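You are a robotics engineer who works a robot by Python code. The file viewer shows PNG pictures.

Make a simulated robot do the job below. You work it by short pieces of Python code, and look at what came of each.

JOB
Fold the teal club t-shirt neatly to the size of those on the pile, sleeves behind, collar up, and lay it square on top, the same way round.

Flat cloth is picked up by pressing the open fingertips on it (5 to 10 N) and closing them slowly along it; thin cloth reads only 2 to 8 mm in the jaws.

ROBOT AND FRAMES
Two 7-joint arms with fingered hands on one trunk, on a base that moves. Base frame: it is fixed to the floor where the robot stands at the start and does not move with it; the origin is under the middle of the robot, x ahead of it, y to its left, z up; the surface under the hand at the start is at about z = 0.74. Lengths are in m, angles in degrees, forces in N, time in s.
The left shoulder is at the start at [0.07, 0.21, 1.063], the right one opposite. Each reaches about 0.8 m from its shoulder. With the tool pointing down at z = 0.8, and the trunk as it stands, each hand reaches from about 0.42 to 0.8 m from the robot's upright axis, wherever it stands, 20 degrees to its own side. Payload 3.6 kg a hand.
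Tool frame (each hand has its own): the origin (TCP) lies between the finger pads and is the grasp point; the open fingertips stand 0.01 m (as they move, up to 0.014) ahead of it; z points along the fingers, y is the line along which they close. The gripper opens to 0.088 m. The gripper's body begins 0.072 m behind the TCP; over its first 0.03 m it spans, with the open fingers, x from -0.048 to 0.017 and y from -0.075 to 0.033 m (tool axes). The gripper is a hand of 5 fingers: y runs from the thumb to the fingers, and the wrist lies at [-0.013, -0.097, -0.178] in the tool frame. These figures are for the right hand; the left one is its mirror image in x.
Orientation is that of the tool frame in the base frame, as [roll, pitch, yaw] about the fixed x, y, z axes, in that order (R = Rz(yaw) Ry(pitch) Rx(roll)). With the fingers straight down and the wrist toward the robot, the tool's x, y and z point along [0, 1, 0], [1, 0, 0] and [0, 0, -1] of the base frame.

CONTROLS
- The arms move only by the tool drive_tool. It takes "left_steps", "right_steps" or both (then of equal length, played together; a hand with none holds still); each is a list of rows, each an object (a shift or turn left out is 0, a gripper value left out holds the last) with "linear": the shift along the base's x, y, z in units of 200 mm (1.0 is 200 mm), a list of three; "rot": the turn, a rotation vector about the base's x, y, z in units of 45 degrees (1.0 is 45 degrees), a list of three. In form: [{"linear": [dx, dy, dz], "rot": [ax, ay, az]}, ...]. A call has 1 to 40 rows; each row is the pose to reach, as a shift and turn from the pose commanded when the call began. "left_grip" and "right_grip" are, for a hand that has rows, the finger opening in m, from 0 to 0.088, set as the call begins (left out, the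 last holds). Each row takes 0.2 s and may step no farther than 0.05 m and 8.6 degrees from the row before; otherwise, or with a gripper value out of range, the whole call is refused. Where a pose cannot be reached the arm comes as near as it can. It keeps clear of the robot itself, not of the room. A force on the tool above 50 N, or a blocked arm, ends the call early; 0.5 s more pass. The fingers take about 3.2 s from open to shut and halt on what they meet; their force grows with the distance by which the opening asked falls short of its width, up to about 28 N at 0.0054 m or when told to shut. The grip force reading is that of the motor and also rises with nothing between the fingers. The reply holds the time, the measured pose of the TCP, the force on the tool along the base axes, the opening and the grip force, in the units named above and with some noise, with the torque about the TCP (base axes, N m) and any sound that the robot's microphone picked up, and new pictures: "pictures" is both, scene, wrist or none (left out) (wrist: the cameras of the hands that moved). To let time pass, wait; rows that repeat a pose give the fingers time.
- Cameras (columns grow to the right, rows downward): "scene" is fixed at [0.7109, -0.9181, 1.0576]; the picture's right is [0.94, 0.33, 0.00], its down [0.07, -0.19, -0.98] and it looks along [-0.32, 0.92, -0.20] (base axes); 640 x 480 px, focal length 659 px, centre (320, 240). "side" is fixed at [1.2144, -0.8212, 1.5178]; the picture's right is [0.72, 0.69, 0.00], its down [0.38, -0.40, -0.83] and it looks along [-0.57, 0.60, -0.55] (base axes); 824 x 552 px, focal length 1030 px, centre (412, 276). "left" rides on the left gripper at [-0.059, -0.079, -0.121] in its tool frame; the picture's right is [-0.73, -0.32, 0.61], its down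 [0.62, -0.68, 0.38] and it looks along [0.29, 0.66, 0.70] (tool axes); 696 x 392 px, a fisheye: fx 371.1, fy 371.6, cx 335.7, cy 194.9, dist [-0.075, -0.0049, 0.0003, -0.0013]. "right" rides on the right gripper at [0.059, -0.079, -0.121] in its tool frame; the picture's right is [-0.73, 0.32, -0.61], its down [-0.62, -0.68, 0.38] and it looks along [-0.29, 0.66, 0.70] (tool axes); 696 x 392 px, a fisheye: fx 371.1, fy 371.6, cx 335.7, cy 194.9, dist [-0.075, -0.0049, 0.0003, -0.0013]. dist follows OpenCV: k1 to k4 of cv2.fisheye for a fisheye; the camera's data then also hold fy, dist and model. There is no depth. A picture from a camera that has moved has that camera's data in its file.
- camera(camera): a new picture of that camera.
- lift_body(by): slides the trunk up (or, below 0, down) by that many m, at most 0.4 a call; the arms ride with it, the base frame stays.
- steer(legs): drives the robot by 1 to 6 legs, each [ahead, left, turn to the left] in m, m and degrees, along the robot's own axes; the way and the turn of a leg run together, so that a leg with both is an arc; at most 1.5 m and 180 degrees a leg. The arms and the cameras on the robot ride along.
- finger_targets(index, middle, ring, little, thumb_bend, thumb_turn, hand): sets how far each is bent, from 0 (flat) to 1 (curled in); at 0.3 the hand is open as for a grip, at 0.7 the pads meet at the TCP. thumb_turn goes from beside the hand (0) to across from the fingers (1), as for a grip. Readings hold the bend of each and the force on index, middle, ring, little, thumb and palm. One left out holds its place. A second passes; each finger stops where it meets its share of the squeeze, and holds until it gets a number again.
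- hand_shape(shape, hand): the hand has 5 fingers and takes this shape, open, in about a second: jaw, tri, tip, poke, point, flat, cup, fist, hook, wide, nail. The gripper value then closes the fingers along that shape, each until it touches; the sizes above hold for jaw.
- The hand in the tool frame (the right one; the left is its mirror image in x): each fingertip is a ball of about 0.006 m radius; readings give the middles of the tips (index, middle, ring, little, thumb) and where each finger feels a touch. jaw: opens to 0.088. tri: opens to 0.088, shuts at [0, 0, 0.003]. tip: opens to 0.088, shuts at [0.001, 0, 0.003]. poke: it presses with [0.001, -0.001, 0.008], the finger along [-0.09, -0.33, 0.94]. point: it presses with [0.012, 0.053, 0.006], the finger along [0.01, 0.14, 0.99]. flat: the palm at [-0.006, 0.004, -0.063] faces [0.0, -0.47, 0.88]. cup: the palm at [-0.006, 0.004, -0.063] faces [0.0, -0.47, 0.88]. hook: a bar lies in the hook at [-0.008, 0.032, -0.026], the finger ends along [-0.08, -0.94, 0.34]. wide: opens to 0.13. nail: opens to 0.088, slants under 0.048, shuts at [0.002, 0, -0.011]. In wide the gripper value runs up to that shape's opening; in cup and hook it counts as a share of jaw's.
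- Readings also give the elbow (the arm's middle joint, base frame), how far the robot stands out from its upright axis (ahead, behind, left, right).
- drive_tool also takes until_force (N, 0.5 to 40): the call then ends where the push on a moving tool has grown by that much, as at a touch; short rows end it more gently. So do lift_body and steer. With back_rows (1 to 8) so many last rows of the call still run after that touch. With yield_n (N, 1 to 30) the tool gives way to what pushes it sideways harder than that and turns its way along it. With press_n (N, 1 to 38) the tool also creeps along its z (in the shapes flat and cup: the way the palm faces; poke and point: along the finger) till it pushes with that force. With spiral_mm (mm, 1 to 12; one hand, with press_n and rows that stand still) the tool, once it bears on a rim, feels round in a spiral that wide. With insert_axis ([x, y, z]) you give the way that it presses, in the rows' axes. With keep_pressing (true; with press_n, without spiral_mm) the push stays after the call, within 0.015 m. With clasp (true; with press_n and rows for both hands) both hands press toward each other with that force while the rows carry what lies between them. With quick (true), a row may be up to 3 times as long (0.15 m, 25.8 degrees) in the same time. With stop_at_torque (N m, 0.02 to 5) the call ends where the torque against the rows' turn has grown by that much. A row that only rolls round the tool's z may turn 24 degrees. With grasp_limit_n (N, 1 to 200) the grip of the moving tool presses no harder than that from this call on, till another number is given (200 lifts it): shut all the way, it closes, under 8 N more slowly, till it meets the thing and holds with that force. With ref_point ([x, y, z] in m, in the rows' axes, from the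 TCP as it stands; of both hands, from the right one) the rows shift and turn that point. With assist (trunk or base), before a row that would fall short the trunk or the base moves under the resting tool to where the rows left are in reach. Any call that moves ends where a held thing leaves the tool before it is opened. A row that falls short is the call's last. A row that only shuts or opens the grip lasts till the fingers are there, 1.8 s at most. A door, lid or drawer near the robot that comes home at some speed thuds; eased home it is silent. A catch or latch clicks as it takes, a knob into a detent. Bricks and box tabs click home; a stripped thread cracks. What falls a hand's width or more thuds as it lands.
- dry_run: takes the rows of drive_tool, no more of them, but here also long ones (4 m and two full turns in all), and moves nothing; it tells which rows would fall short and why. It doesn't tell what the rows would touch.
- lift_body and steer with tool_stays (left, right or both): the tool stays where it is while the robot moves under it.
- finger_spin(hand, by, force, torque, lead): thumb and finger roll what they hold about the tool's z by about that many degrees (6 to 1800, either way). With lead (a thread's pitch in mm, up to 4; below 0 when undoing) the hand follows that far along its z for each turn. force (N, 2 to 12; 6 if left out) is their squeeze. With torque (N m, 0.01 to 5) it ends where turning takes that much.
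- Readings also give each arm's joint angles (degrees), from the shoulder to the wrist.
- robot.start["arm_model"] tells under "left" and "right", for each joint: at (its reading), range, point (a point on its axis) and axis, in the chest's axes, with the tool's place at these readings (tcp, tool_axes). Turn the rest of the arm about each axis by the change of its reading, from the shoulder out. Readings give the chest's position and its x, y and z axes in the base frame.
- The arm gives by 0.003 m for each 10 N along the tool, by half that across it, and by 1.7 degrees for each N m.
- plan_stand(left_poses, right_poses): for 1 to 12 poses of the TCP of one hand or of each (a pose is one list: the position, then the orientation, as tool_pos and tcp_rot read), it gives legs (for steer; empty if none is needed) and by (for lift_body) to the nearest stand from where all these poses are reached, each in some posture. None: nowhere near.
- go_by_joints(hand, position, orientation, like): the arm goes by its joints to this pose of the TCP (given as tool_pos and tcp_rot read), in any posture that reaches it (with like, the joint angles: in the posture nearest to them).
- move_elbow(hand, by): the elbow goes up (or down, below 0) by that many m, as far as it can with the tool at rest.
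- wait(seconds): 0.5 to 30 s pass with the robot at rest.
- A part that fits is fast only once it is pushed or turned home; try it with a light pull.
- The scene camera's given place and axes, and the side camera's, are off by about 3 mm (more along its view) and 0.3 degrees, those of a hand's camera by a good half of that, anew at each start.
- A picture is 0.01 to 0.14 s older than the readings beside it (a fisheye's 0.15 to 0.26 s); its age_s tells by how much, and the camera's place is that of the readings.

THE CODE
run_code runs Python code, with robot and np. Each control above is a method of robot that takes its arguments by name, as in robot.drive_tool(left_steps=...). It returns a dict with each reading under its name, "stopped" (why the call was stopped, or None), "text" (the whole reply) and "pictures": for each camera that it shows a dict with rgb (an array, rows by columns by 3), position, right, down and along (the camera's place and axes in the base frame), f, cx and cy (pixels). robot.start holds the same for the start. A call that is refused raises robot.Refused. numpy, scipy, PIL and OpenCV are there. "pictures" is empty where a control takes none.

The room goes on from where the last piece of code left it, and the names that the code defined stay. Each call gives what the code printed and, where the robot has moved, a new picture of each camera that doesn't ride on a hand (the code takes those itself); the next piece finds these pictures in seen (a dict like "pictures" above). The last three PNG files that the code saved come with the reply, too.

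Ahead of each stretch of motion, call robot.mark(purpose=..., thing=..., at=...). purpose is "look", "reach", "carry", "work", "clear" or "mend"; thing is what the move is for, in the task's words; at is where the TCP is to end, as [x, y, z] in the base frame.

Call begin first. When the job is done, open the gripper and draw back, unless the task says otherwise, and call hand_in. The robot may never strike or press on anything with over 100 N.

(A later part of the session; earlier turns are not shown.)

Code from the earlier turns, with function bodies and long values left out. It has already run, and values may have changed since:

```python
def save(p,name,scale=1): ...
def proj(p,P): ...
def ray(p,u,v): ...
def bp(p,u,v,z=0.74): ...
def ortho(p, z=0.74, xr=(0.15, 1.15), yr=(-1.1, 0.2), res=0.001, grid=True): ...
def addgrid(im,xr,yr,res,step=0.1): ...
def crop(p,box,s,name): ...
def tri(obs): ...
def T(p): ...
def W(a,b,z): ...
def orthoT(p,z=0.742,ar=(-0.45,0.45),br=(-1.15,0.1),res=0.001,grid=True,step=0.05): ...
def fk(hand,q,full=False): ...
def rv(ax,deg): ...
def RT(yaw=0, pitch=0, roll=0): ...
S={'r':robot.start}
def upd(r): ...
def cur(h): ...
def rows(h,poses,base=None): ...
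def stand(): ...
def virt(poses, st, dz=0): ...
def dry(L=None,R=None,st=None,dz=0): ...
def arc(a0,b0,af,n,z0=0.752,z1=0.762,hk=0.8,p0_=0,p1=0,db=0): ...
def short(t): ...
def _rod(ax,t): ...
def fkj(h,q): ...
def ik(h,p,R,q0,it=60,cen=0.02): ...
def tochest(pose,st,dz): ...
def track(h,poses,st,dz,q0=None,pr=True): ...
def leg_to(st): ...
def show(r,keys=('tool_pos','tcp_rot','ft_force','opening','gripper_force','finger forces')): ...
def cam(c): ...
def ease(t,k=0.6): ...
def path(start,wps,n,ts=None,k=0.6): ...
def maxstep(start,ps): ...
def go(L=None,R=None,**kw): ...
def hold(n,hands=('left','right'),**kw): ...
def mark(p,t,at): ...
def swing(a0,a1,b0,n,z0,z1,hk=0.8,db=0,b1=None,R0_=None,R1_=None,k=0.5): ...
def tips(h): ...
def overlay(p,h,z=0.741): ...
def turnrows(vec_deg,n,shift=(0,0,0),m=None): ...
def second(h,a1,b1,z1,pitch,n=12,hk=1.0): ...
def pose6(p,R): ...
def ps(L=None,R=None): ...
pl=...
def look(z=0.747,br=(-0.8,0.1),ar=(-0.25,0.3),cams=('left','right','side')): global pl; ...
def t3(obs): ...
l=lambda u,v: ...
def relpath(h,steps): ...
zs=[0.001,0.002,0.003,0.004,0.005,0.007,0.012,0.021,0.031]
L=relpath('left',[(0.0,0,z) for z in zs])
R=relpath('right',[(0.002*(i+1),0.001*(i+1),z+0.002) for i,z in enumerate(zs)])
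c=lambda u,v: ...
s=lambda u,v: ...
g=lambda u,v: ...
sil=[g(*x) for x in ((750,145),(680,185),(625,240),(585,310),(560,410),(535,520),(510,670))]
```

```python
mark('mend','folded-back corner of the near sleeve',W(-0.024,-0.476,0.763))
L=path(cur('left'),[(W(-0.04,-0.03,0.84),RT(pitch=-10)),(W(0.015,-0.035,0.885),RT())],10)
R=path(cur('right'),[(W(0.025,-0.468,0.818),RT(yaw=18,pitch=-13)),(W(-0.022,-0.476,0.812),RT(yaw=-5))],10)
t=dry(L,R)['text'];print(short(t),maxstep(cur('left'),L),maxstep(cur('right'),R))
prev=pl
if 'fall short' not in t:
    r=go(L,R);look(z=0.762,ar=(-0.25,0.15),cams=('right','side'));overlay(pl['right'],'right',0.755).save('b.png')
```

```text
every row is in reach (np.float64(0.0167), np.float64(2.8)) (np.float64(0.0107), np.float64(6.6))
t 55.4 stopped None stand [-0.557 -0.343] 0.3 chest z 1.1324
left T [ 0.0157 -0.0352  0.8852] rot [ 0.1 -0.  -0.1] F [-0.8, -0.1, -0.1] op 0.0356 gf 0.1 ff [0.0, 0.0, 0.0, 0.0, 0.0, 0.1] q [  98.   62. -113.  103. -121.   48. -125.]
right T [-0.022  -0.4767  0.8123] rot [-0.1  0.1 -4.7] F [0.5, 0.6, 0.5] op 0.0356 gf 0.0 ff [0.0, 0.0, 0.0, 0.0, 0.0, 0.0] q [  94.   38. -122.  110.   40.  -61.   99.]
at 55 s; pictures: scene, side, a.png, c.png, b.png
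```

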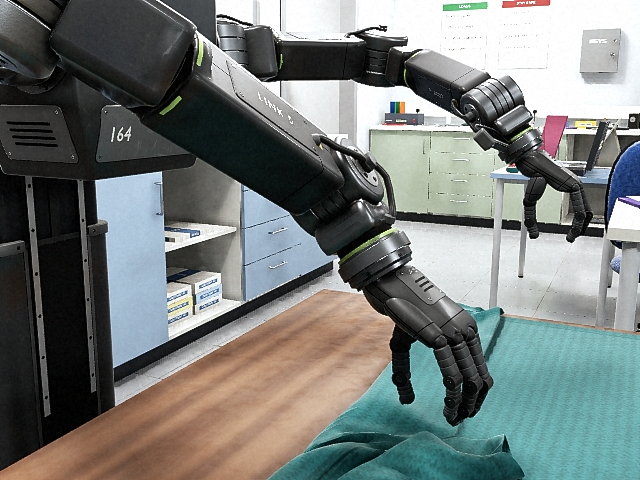

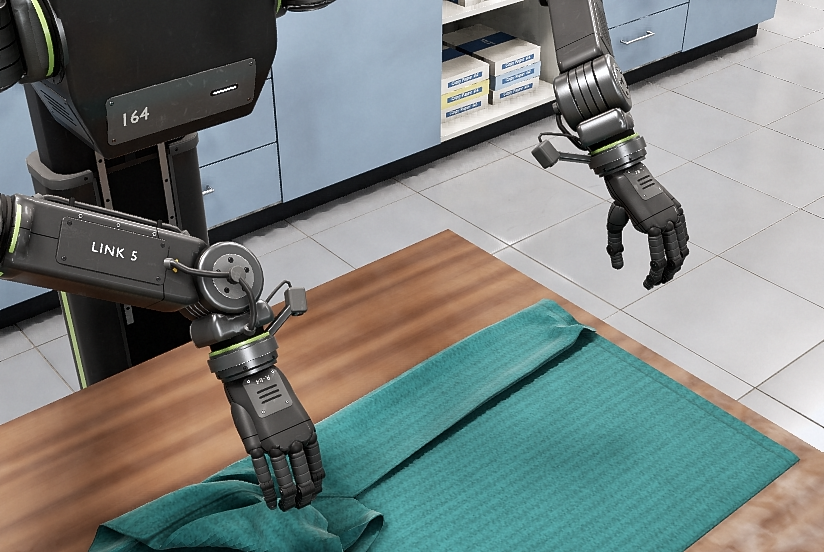

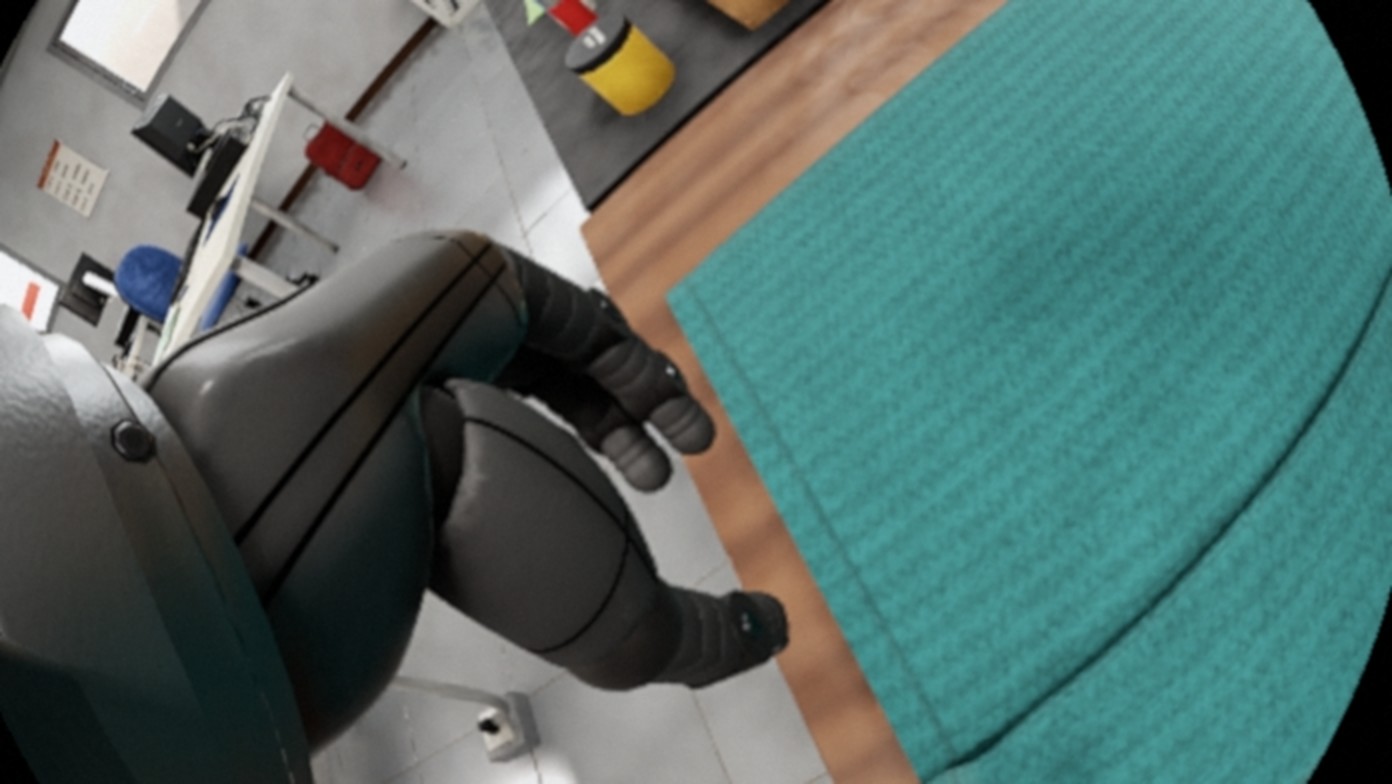

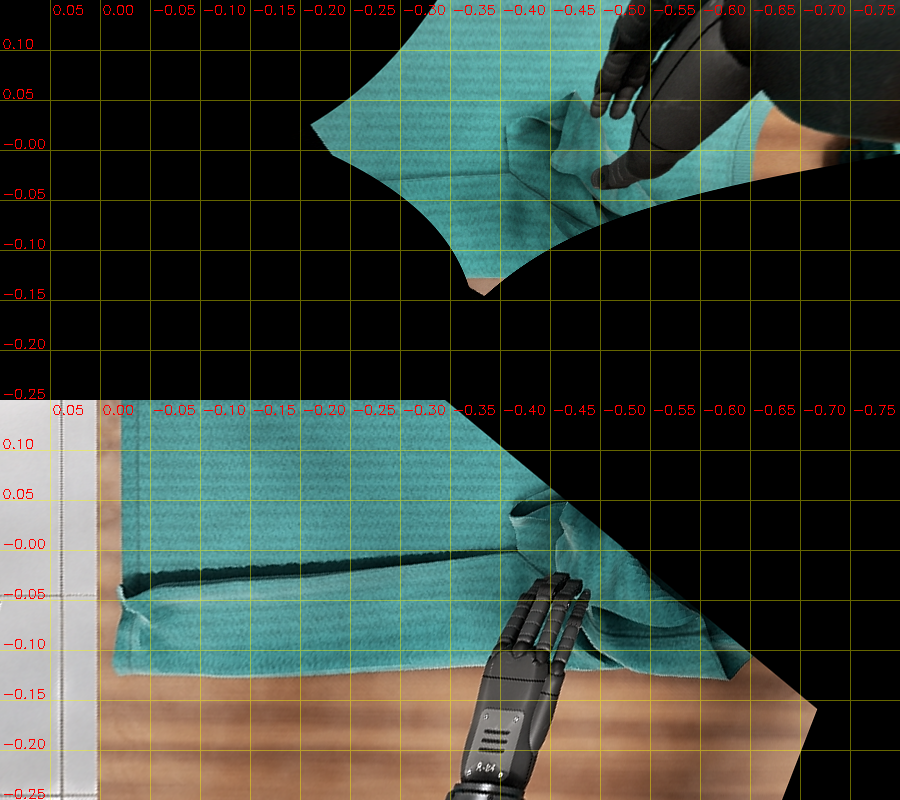

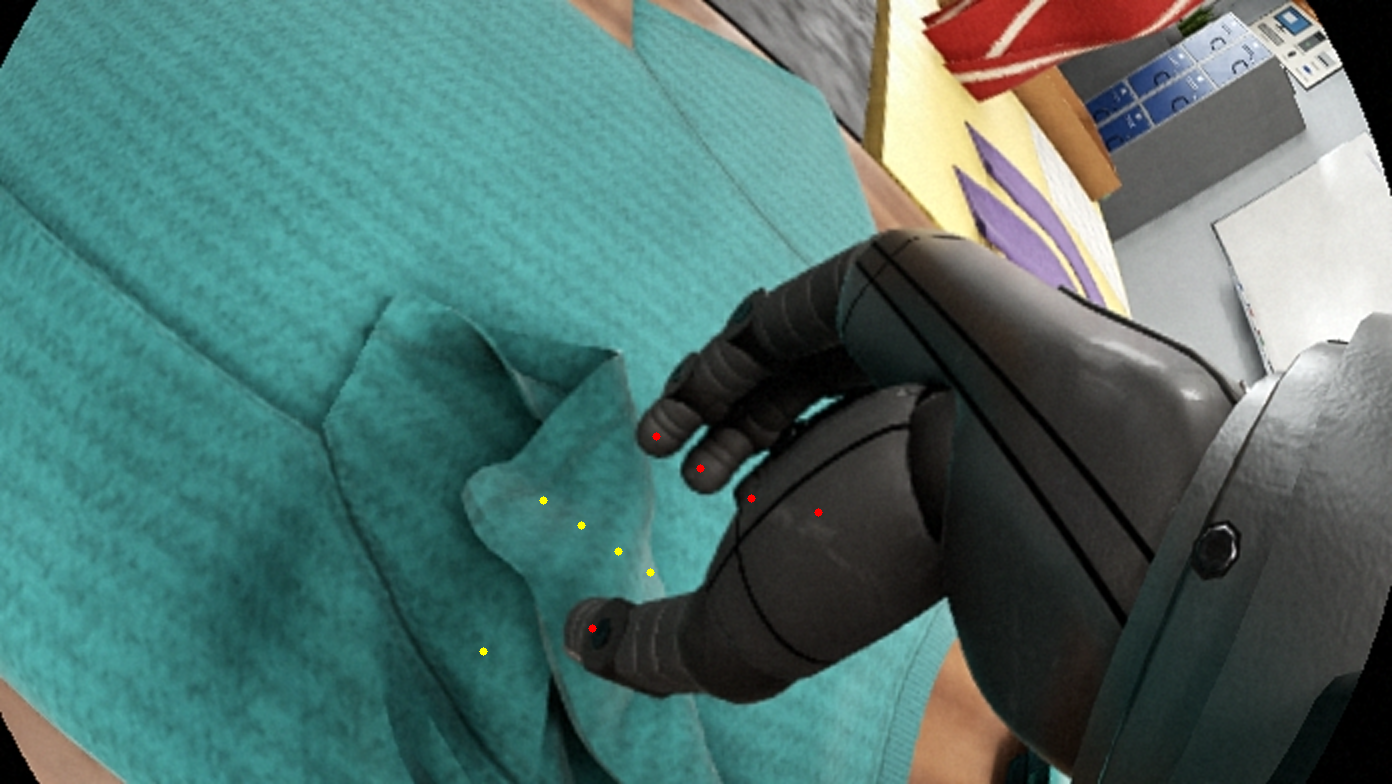

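```python
print('tip',t3([(prev['right'],178.6,264.5),(pl['right'],232,246)]))
print('notch',t3([(prev['right'],202,274),(pl['right'],256,230)]))
print('nose',t3([(prev['right'],303,276),(pl['right'],309,176)]))
print('pit',t3([(prev['right'],137,187),(pl['right'],161,216)]))
crop(pl['right'],(190,150,380,392),4.5,'a.png')
```

```text
tip (array([-0.0056, -0.4528,  0.7476]), array([0.0008, 0.0008]))
notch (array([ 0.0048, -0.4584,  0.7601]), array([0.0005, 0.0005]))
nose (array([ 0.0514, -0.4711,  0.7703]), array([0.0001, 0.0001]))
pit (array([-0.017 , -0.4097,  0.7517]), array([0.0005, 0.0005]))
at 55 s; pictures: a.png
```

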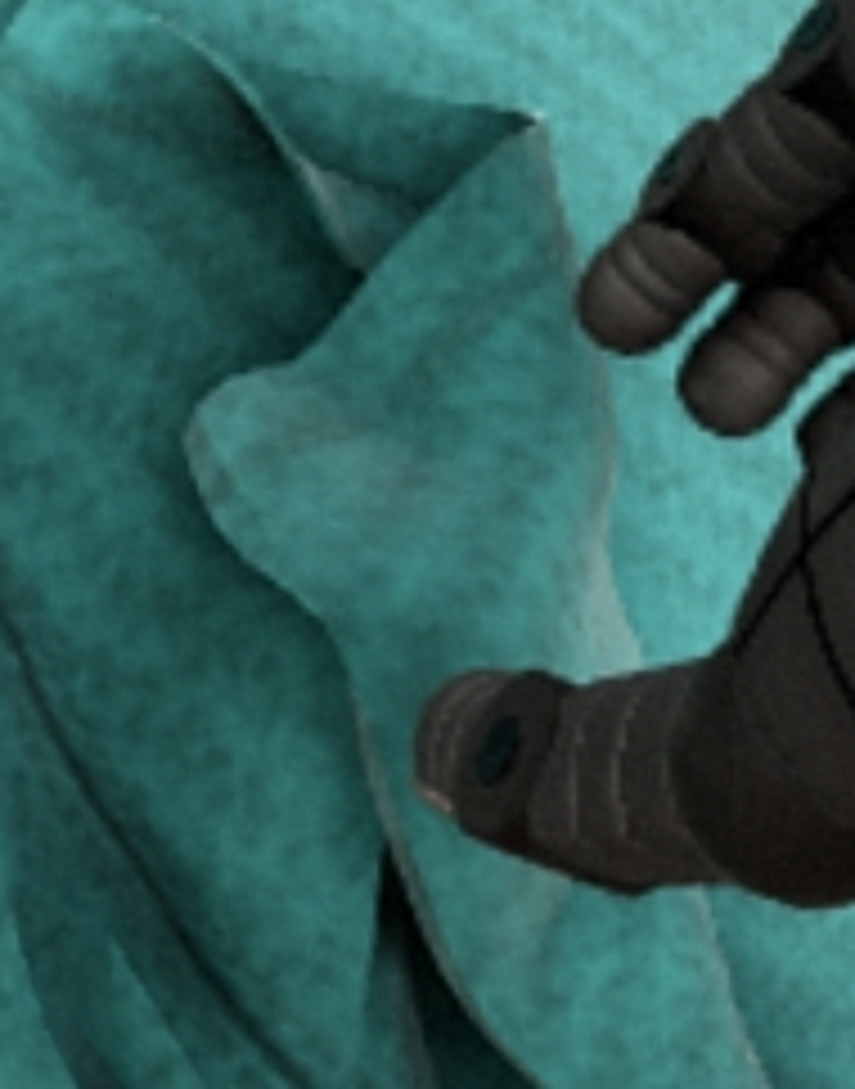

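```python
R=path(cur('right'),[(W(-0.015,-0.47,0.785),RT(yaw=-5)),(W(-0.014,-0.469,0.761),RT(yaw=-5))],5)
r=go(R=R)
r=hold(8,('right',),right_grip=0)
pa=cam('right');save(pa,'a.png',2)
```

```text
t 57.0 stopped None stand [-0.557 -0.343] 0.3 chest z 1.1328
left T [ 0.0155 -0.035   0.8853] rot [ 0.1 -0.1 -0. ] F [-0.8, -0.3, 0.3] op 0.0356 gf 0.0 ff [0.0, 0.0, 0.0, 0.0, 0.1, 0.1] q [  98.   62. -113.  103. -121.   48. -125.]
right T [-0.0142 -0.4691  0.7608] rot [ 0.1 -0.1 -5.1] F [-0.5, 0.4, 0.6] op 0.0356 gf 0.1 ff [0.1, 0.0, 0.1, 0.0, 0.1, 0.0] q [  87.   33. -123.  102.   34.  -57.  103.]
t 60.5 stopped None stand [-0.557 -0.343] 0.3 chest z 1.1328
left T [ 0.0156 -0.035   0.8852] rot [ 0.1 -0.1 -0.1] F [-0.8, -0.1, 0.2] op 0.0356 gf 0.0 ff [0.1, 0.1, 0.0, 0.0, 0.0, 0.1] q [  98.   62. -113.  103. -121.   48. -125.]
right T [-0.0144 -0.4691  0.7607] rot [ 0.1 -0.1 -5.1] F [-0.1, 0.2, 0.6] op 0.0 gf 14.1 ff [0.1, 0.0, 0.1, 0.0, 0.1, 0.0] q [  87.   33. -123.  102.   34.  -58.  104.]
at 61 s; pictures: scene, side, a.png
```

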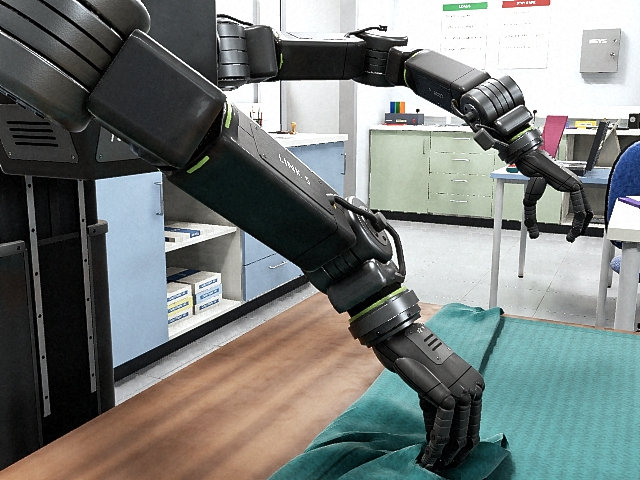

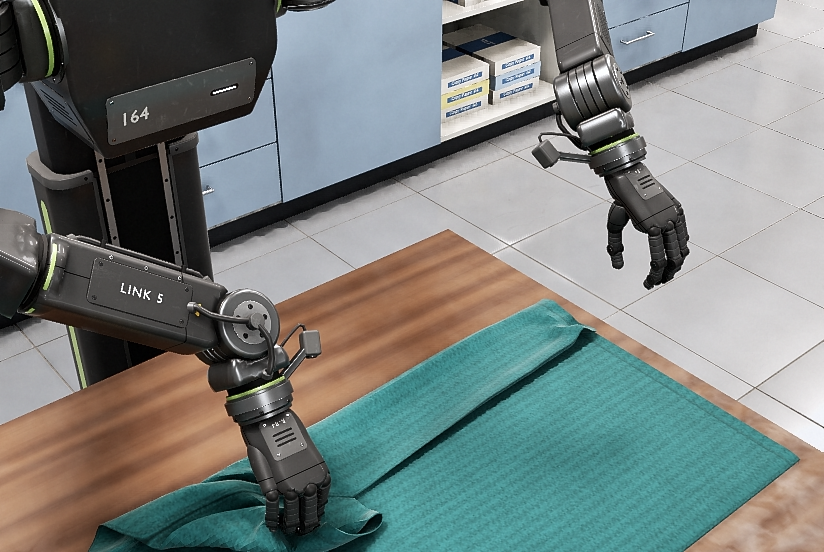

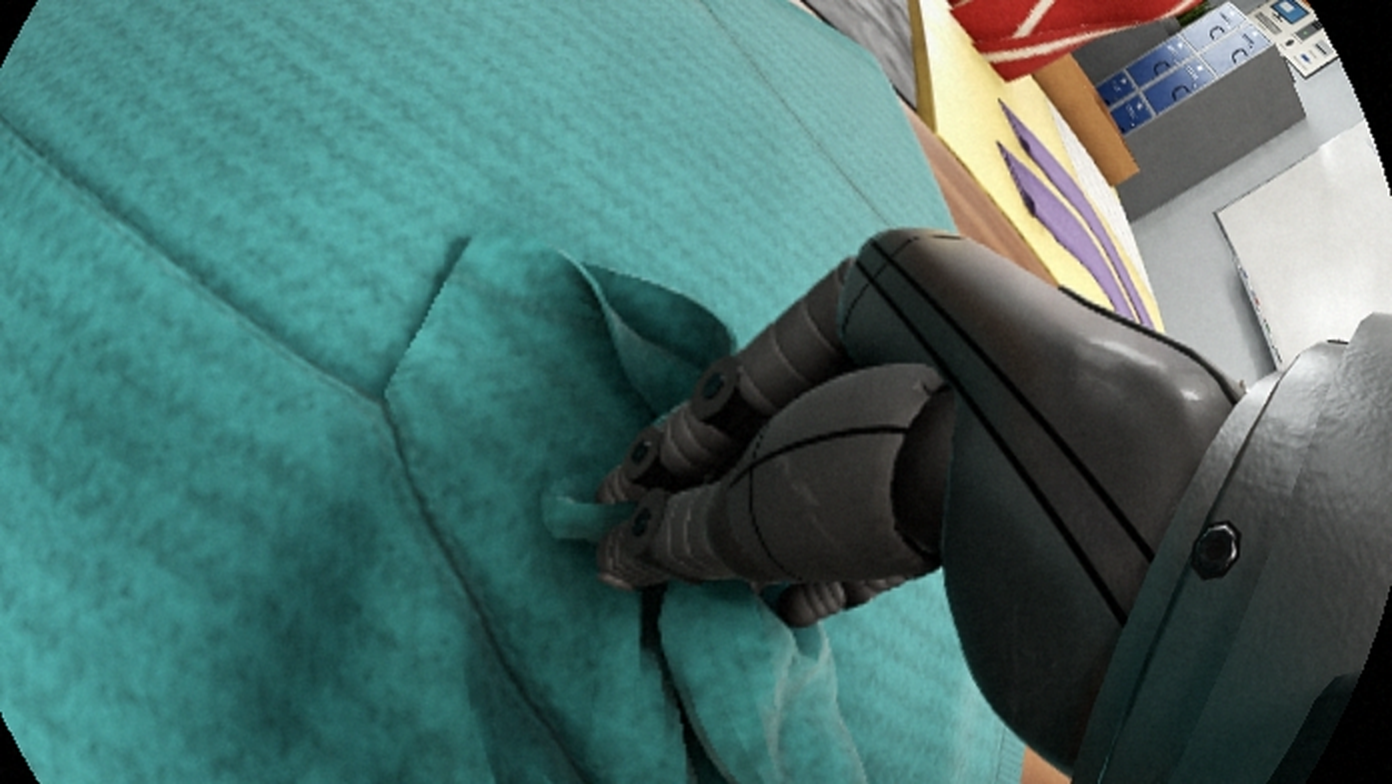

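```python
R=path(cur('right'),[(W(0.0,-0.483,0.80),RT(yaw=-12,pitch=-5)),(W(0.035,-0.51,0.815),RT(yaw=-22,pitch=-12)),(W(0.072,-0.535,0.792),RT(yaw=-30,pitch=-20)),(W(0.086,-0.544,0.763),RT(yaw=-33,pitch=-23))],14)
t=dry(R=R)['text'];print(short(t),maxstep(cur('right'),R))
if 'fall short' not in t:
    r=go(R=R);look(ar=(-0.25,0.2),cams=('right','side'))
```

```text
every row is in reach (np.float64(0.0156), np.float64(3.8))
t 63.8 stopped None stand [-0.557 -0.343] 0.3 chest z 1.1331
left T [ 0.0156 -0.0349  0.8852] rot [ 0.1 -0.1 -0. ] F [-0.8, -0.1, 0.2] op 0.0356 gf 0.1 ff [0.0, 0.1, 0.1, 0.0, 0.1, 0.0] q [  98.   62. -113.  103. -121.   48. -125.]
right T [ 0.0863 -0.5441  0.7631] rot [  9.   21.5 -32.3] F [-0.6, 1.4, 0.0] op 0.0 gf 13.6 ff [0.1, 0.0, 0.0, 0.0, 0.0, 0.1] q [  81.   23. -110.   50.   85.  -60.   66.]
at 64 s; pictures: scene, side, a.png, b.png, c.png
```

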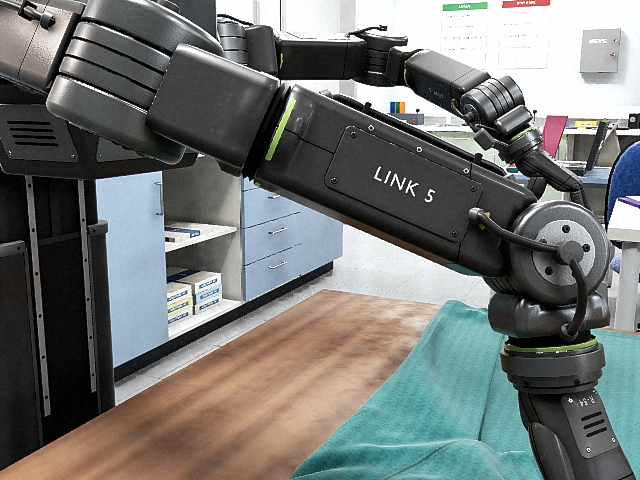

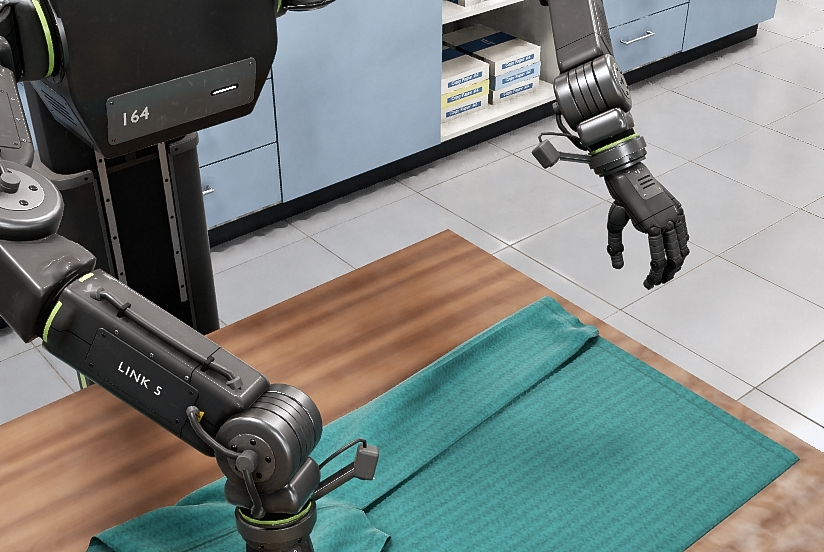

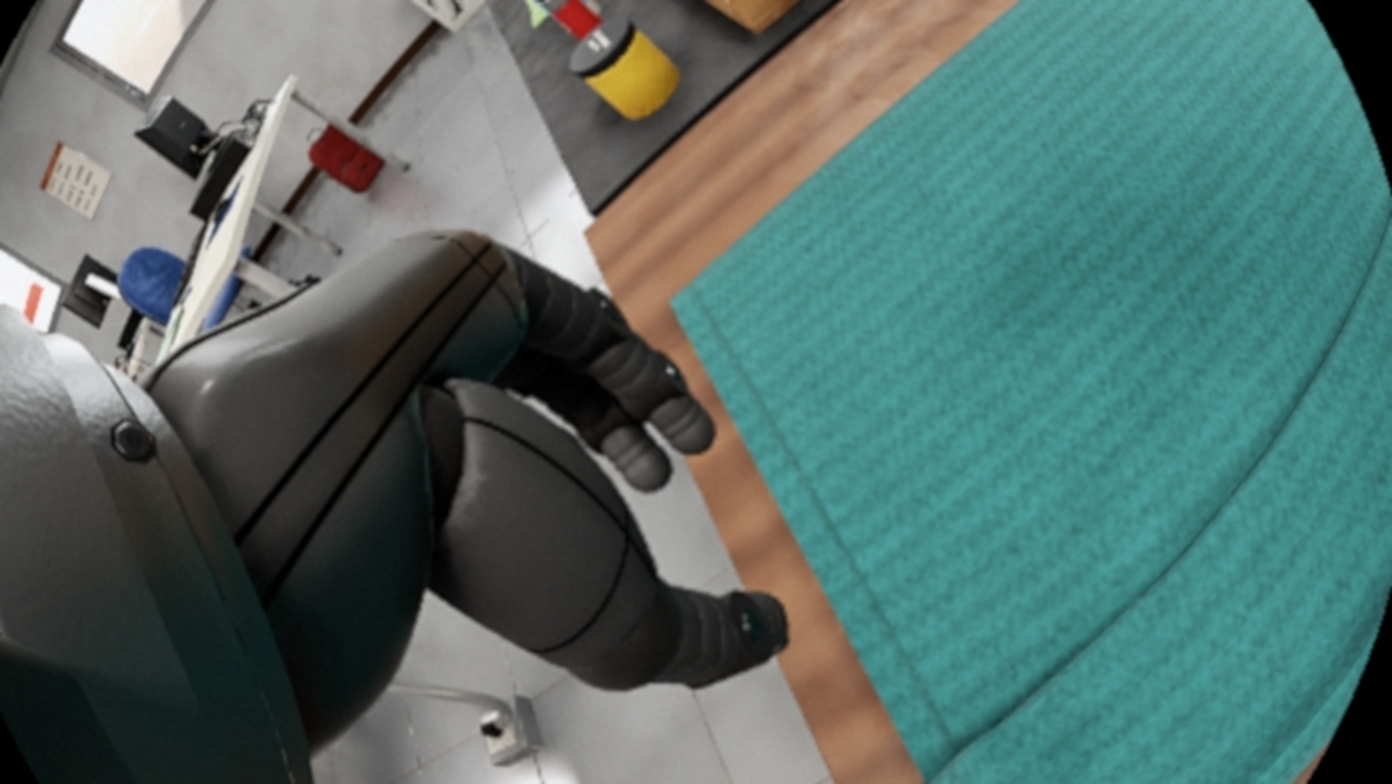

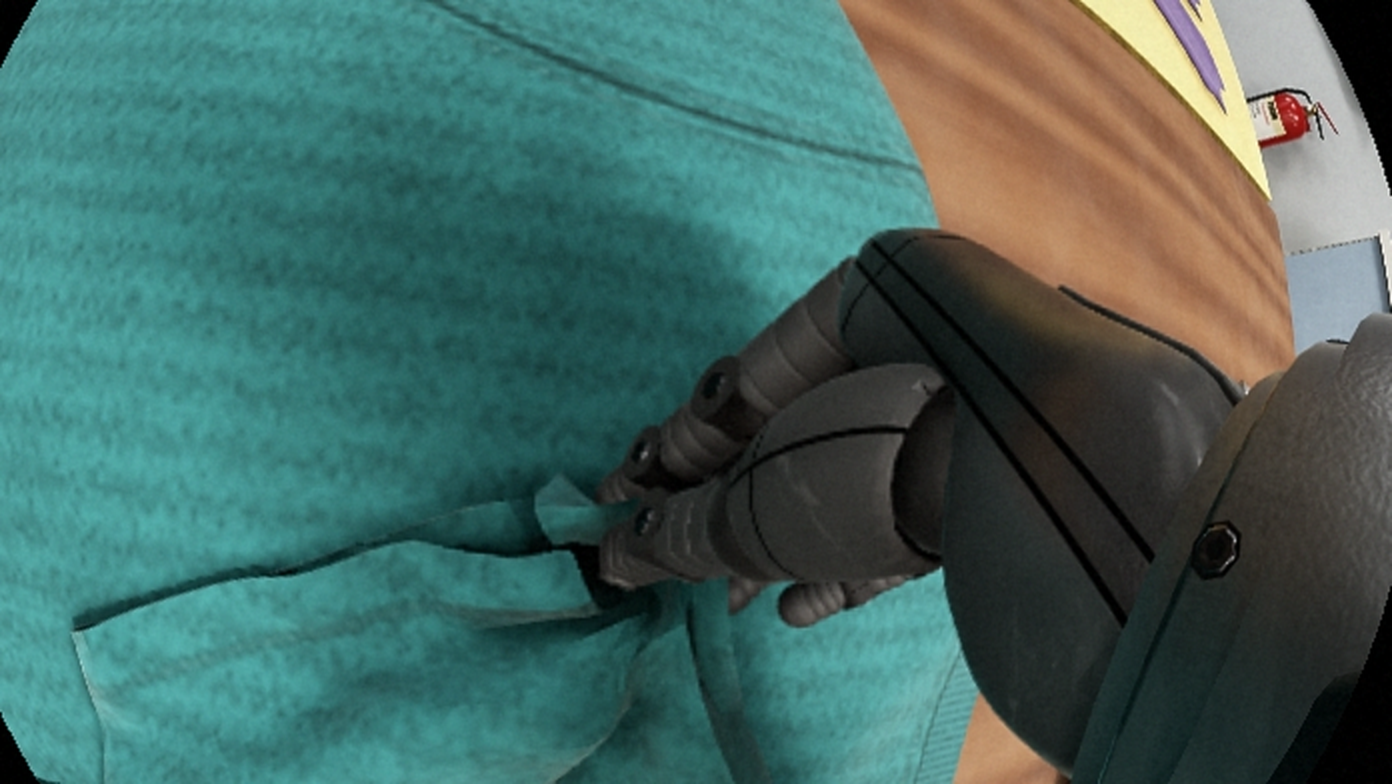

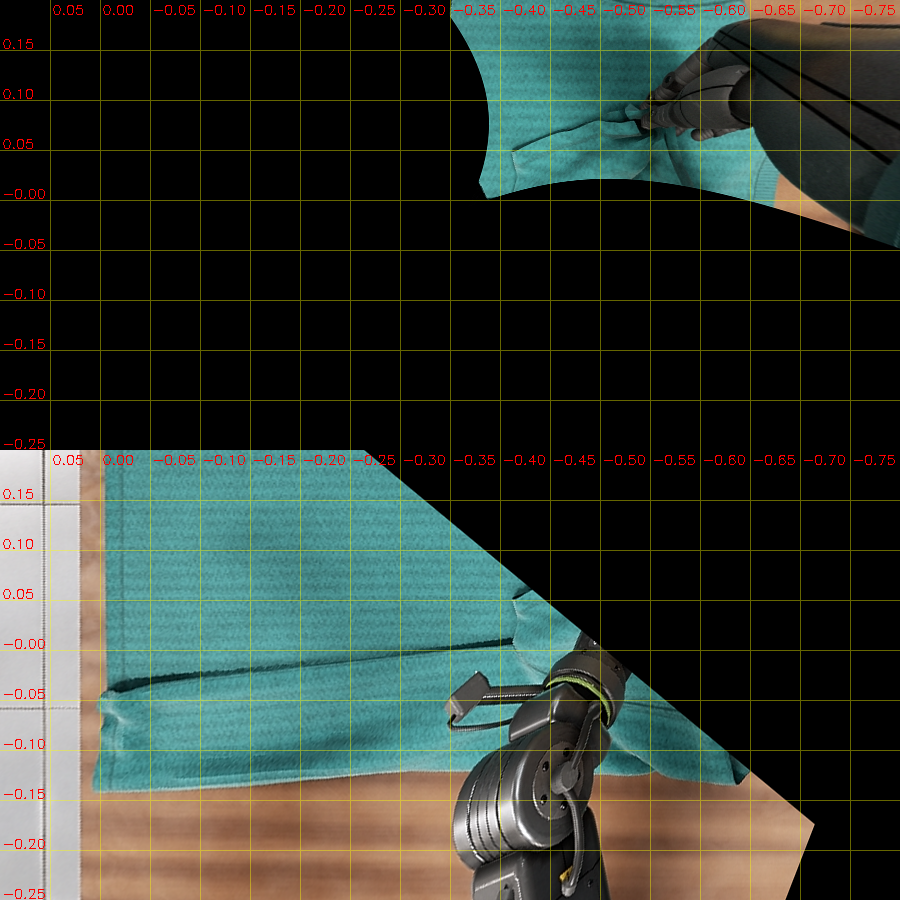

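```python
mark('clear','near sleeve of the teal t-shirt',W(0.09,-0.544,0.80))
zs=[0.001,0.002,0.003,0.004,0.005,0.008,0.014,0.024,0.036]
R=relpath('right',[(0.0,0,z) for z in zs])
r=go(R=R,right_grip=0.03);look(ar=(-0.25,0.2),cams=('right','side'))
```

```text
t 66.2 stopped None stand [-0.557 -0.343] 0.3 chest z 1.134
left T [ 0.0156 -0.035   0.8852] rot [ 0.1 -0.1 -0.1] F [-0.9, -0.1, 0.3] op 0.0356 gf 0.1 ff [0.0, 0.0, 0.0, 0.1, 0.0, 0.0] q [  98.   62. -113.  103. -121.   48. -125.]
right T [ 0.0864 -0.5446  0.7987] rot [  9.   21.3 -32.3] F [-0.3, 0.7, -0.5] op 0.031 gf 0.1 ff [0.0, 0.0, 0.0, 0.1, 0.0, 0.0] q [  86.   25. -111.   55.   86.  -63.   68.]
at 66 s; pictures: scene, side, a.png, b.png, c.png
```

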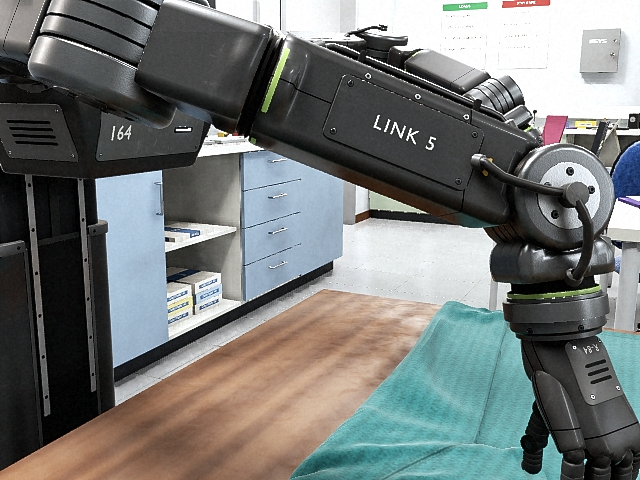

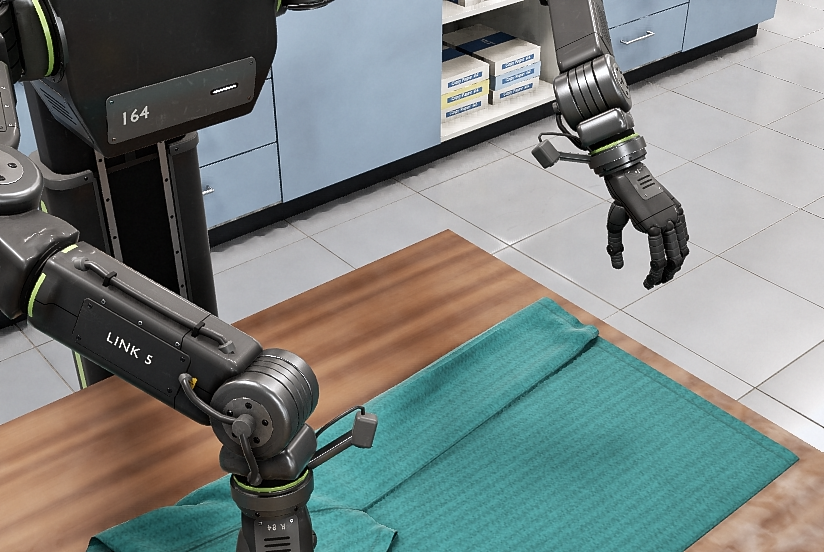

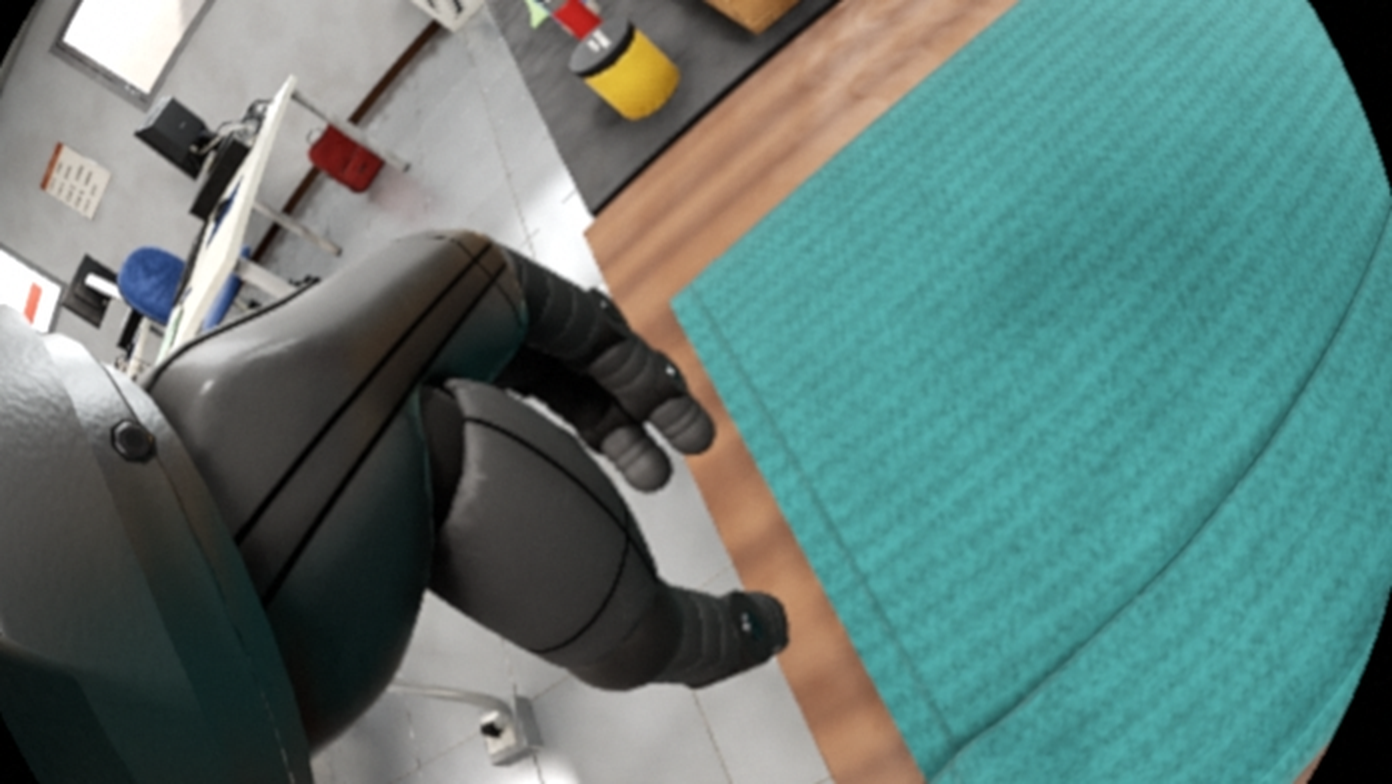

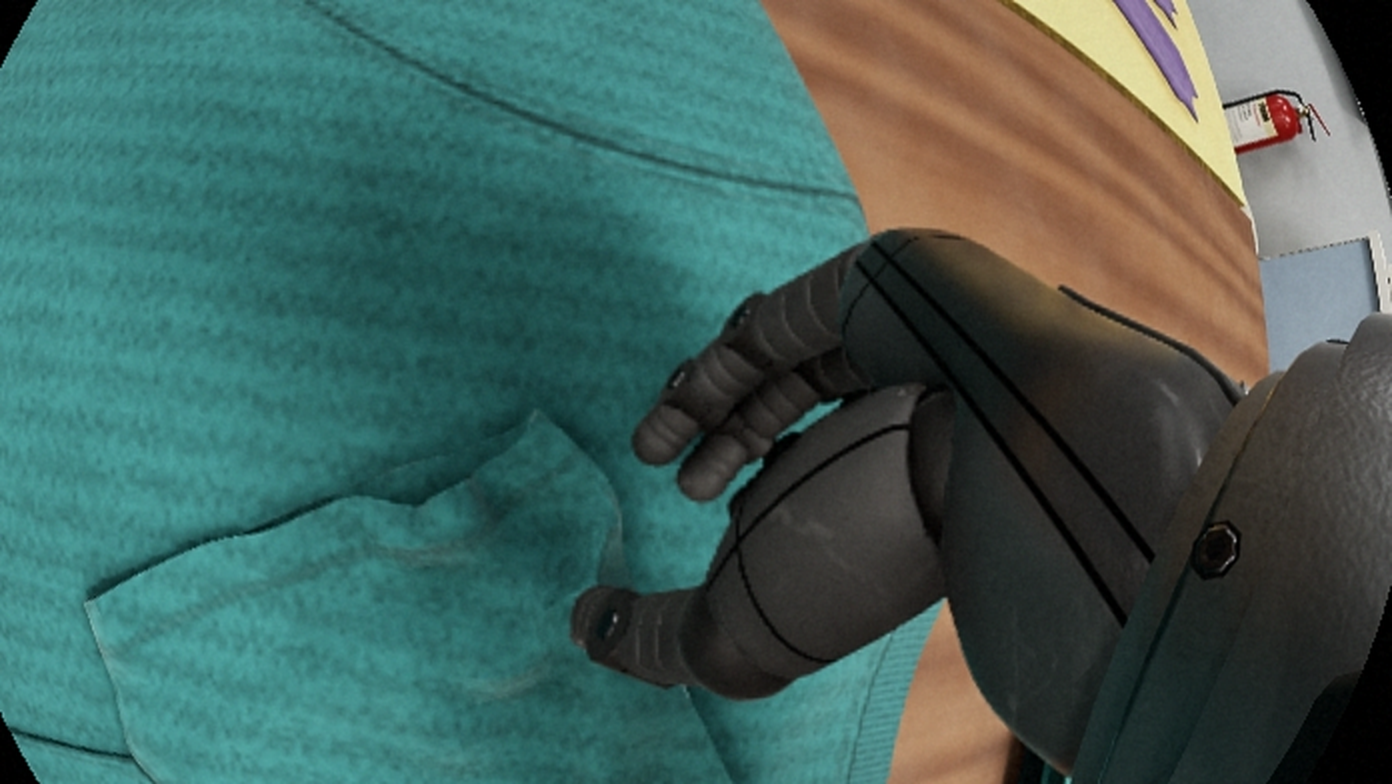

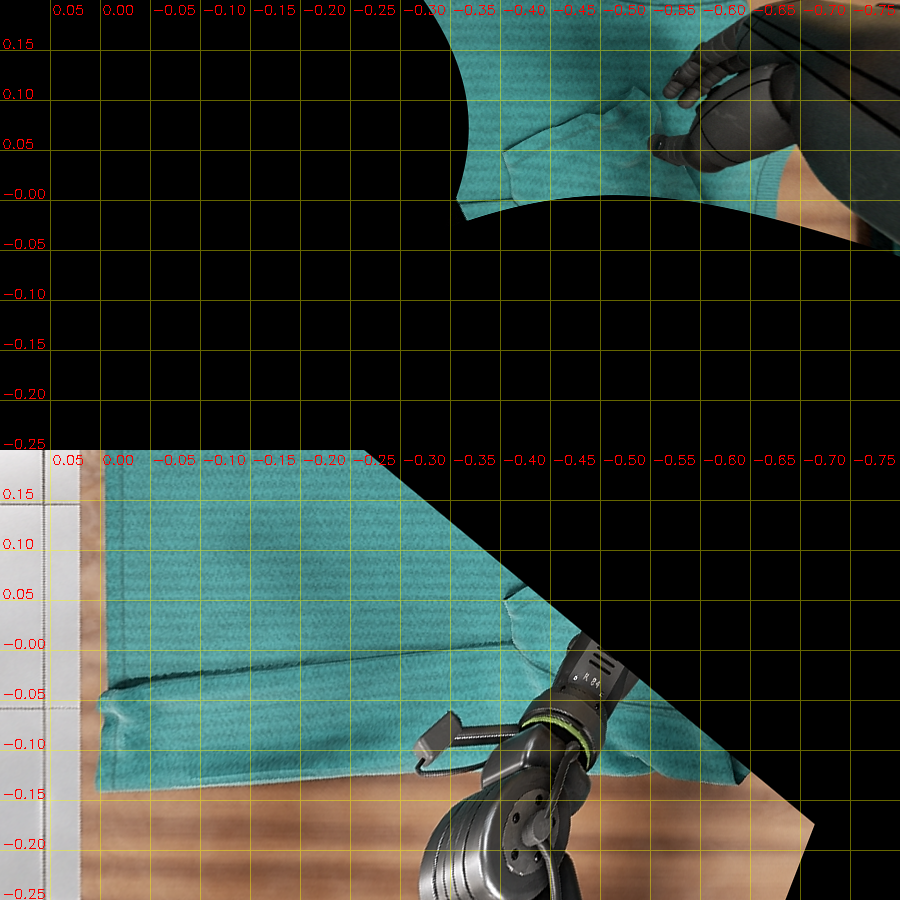

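```python
def farplan(pl_=38,pr_=38):
    L=[(W(0.221,-0.03,0.79),RT()),(W(0.221,-0.03,0.752),RT())]+swing(0.21,0.085,-0.03,16,0.752,0.762,hk=1.0,R1_=RT(pitch=pl_))
    R=[(W(0.332,-0.52,0.79),RT()),(W(0.332,-0.52,0.752),RT())]+swing(0.32,-0.022,-0.52,16,0.752,0.765,hk=0.88,db=-0.012,R1_=RT(pitch=pr_))
    return L,R
for st in ((-0.40,-0.34,0),(-0.38,-0.34,0),(-0.36,-0.34,0)):
    for dz in (0,-0.05):
        print(st,dz,short(dry(*farplan(),st,dz)['text']))
q=S['r']['right_joint angles'];o=track('right',farplan()[1],(-0.37,-0.34,0),0.07,q)
```

```text
(-0.4, -0.34, 0) 0 left hand would fall short: row 18 (row 18: joint 5, 7 at its end (1 is at the shoulder); short by 0.007 m and 2.0 degrees | right hand would fall short: row 14 (row 14: joint 4, 6 at its end (1 is at the shoulder); short by 0.023 m and 2.0 degrees
(-0.4, -0.34, 0) -0.05 right hand would fall short: row 13, 14, 15, 16, 17, 18 (row 13: joint 4 at its end (1 is at the shoulder); short by 0.039 m and 3.0 degrees
(-0.38, -0.34, 0) 0 left hand would fall short: row 18 (row 18: joint 5, 7 at its end (1 is at the shoulder); short by 0.007 m and 2.0 degrees | right hand would fall short: row 13, 14, 15, 16 (row 13: joint 4 at its end (1 is at the shoulder); short by 0.038 m and 3.0 degrees
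(-0.38, -0.34, 0) -0.05 right hand would fall short: row 12, 13, 14, 15, 16, 17, 18 (row 12: joint 4 at its end (1 is at the shoulder); short by 0.022 m and 2.0 degrees
(-0.36, -0.34, 0) 0 right hand would fall short: row 12, 13, 14, 15, 16, 17, 18 (row 12: joint 4 at its end (1 is at the shoulder); short by 0.025 m and 2.0 degrees
(-0.36, -0.34, 0) -0.05 right hand would fall short: row 12, 13, 14, 15, 16, 17, 18 (row 12: joint 4 at its end (1 is at the shoulder); short by 0.042 m and 3.0 degrees
r [ 0.332 -0.52   0.79 ] [ 74.  24. -94.  52.  59. -43.  44.] err 0.000 mg 38 elb [ 0.35 -0.31 -0.08]
r [ 0.332 -0.52   0.752] [ 67.  20. -85.  45.  53. -41.  39.] err 0.000 mg 40 elb [ 0.34 -0.29 -0.11]
r [ 0.319 -0.521  0.769] [ 66.  26. -82.  57.  46. -46.  45.] err 0.000 mg 35 elb [ 0.33 -0.32 -0.11]
r [ 0.314 -0.523  0.791] [ 67.  29. -81.  64.  44. -48.  48.] err 0.000 mg 33 elb [ 0.33 -0.33 -0.11]
r [ 0.305 -0.525  0.816] [ 68.  34. -81.  73.  41. -51.  53.] err 0.000 mg 30 elb [ 0.32 -0.36 -0.1 ]
r [ 0.288 -0.527  0.842] [ 70.  39. -83.  83.  39. -53.  59.] err 0.000 mg 28 elb [ 0.31 -0.38 -0.08]
r [ 0.263 -0.529  0.868] [ 73.  44. -86.  94.  36. -56.  65.] err 0.000 mg 25 elb [ 0.3  -0.4  -0.07]
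r [ 0.231 -0.531  0.889] [ 76.  50. -89. 105.  32. -60.  72.] err 0.000 mg 21 elb [ 0.28 -0.43 -0.05]
r [ 0.192 -0.532  0.903] [ 77.  56. -92. 117.  26. -64.  79.] err 0.000 mg 17 elb [ 0.26 -0.45 -0.04]
r [ 0.149 -0.532  0.909] [ 76.  61. -93. 128.  19. -68.  84.] err 0.000 mg 13 elb [ 0.24 -0.46 -0.04]
r [ 0.106 -0.532  0.905] [ 69.  65. -90. 138.  10. -73.  87.] err 0.000 mg 6 elb [ 0.21 -0.47 -0.06]
r [ 0.067 -0.531  0.893] [ 52.  67. -81. 143.  -2. -77.  87.] err 0.016 mg 1 elb [ 0.19 -0.48 -0.09]
r [ 0.035 -0.529  0.874] [ 23.  66. -62. 143. -17. -77.  83.] err 0.058 mg 1 elb [ 0.14 -0.48 -0.13]
r [ 0.01  -0.527  0.85 ] [-11.  55. -38. 143. -30. -68.  72.] err 0.051 mg 1 elb [ 0.06 -0.45 -0.19]
r [-0.007 -0.525  0.826] [-26.  45. -28. 143. -40. -56.  68.] err 0.010 mg 1 elb [-0.01 -0.42 -0.21]
r [-0.016 -0.523  0.802] [-31.  42. -28. 139. -50. -50.  73.] err 0.000 mg 5 elb [-0.03 -0.4  -0.22]
r [-0.021 -0.521  0.782] [-32.  41. -30. 135. -58. -48.  80.] err 0.000 mg 9 elb [-0.04 -0.4  -0.22]
r [-0.022 -0.52   0.765] [-31.  41. -32. 131. -65. -47.  87.] err 0.000 mg 13 elb [-0.03 -0.4  -0.22]
at 66 s; pictures: scene, side
```

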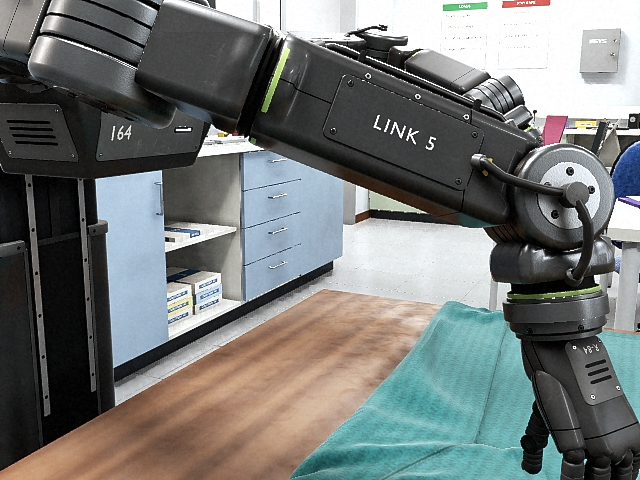

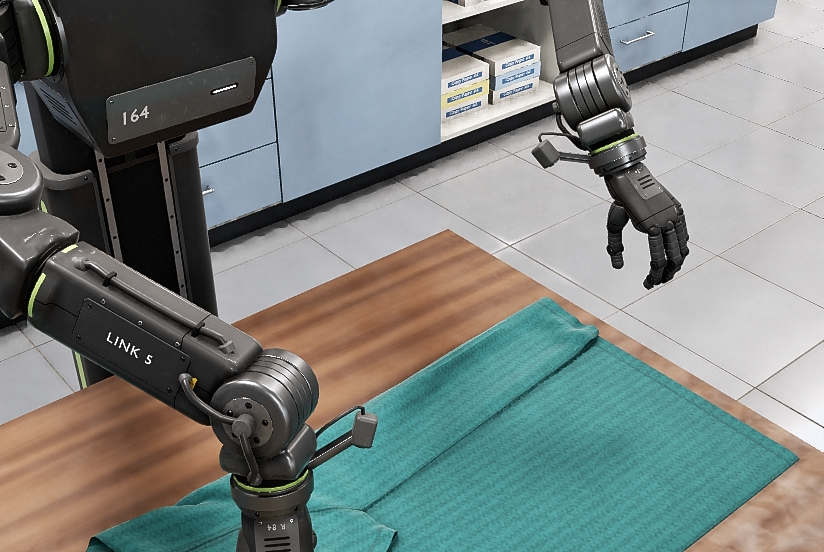

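```python
def swing2(a0,a1,b0,n,z0,z1,hk,db,pitch,yaw=0,yaw0=0,pw=2,k=0.5,b1=None):
    out=[];c=(a0+a1)/2;r=(a1-a0)/2;b1=b0 if b1 is None else b1
    for i in range(1,n+1):
        t=float(np.clip(ease(i/n,k),0,1));ph=np.pi*t
        out.append((W(c-r*np.cos(ph),b0+(b1-b0)*t+db*np.sin(ph),z0+(z1-z0)*t+hk*abs(r)*np.sin(ph)),RT(pitch=pitch*t**pw,yaw=yaw0+(yaw-yaw0)*t)))
    return out
for st in ((-0.41,-0.335,0),(-0.40,-0.335,0),(-0.39,-0.335,0)):
  for pl_,pr_,yw,yl in ((35,38,20,0),(35,38,30,-10),(35,35,15,10)):
    L=[(W(0.221,-0.03,0.79),RT()),(W(0.221,-0.03,0.752),RT())]+swing2(0.21,0.085,-0.03,20,0.752,0.762,1.0,0,pl_,yl,pw=1.3)
    R=[(W(0.332,-0.52,0.79),RT()),(W(0.332,-0.52,0.752),RT())]+swing2(0.32,-0.022,-0.52,20,0.752,0.765,0.85,-0.012,pr_,yw,pw=2.2)
    print(st,pl_,pr_,yw,yl,short(dry(L,R,st)['text']))
```

```text
(-0.41, -0.335, 0) 35 38 20 0 left hand would fall short: row 22 (row 22: joint 5, 7 at its end (1 is at the shoulder); short by 0.006 m and 2.0 degrees | right hand would fall short: row 2 (row 2: the arm is stretched; short by 0.009 m and 0.0 degrees
(-0.41, -0.335, 0) 35 38 30 -10 right hand would fall short: row 2 (row 2: the arm is stretched; short by 0.009 m and 0.0 degrees
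(-0.41, -0.335, 0) 35 35 15 10 left hand would fall short: row 13, 14, 15, 16, 17, 18, 19, 20, 21, 22 (row 13: joint 5 at its end (1 is at the shoulder); short by 0.009 m and 2.0 degrees | right hand would fall short: row 2 (row 2: the arm is stretched; short by 0.009 m and 0.0 degrees
(-0.4, -0.335, 0) 35 38 20 0 left hand would fall short: row 22 (row 22: joint 5, 7 at its end (1 is at the shoulder); short by 0.006 m and 2.0 degrees
(-0.4, -0.335, 0) 35 38 30 -10 every row is in reach
(-0.4, -0.335, 0) 35 35 15 10 left hand would fall short: row 13, 14, 15, 16, 17, 18, 19, 20, 21, 22 (row 13: joint 5 at its end (1 is at the shoulder); short by 0.011 m and 2.0 degrees
(-0.39, -0.335, 0) 35 38 20 0 left hand would fall short: row 22 (row 22: joint 5, 7 at its end (1 is at the shoulder); short by 0.006 m and 2.0 degrees
(-0.39, -0.335, 0) 35 38 30 -10 every row is in reach
(-0.39, -0.335, 0) 35 35 15 10 left hand would fall short: row 13, 14, 15, 16, 17, 18, 19, 20, 21, 22 (row 13: joint 5 at its end (1 is at the shoulder); short by 0.011 m and 2.0 degrees | right hand would fall short: row 17, 18 (row 17: joint 4 at its end (1 is at the shoulder); short by 0.027 m and 3.0 degrees
at 66 s; pictures: scene, side
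```

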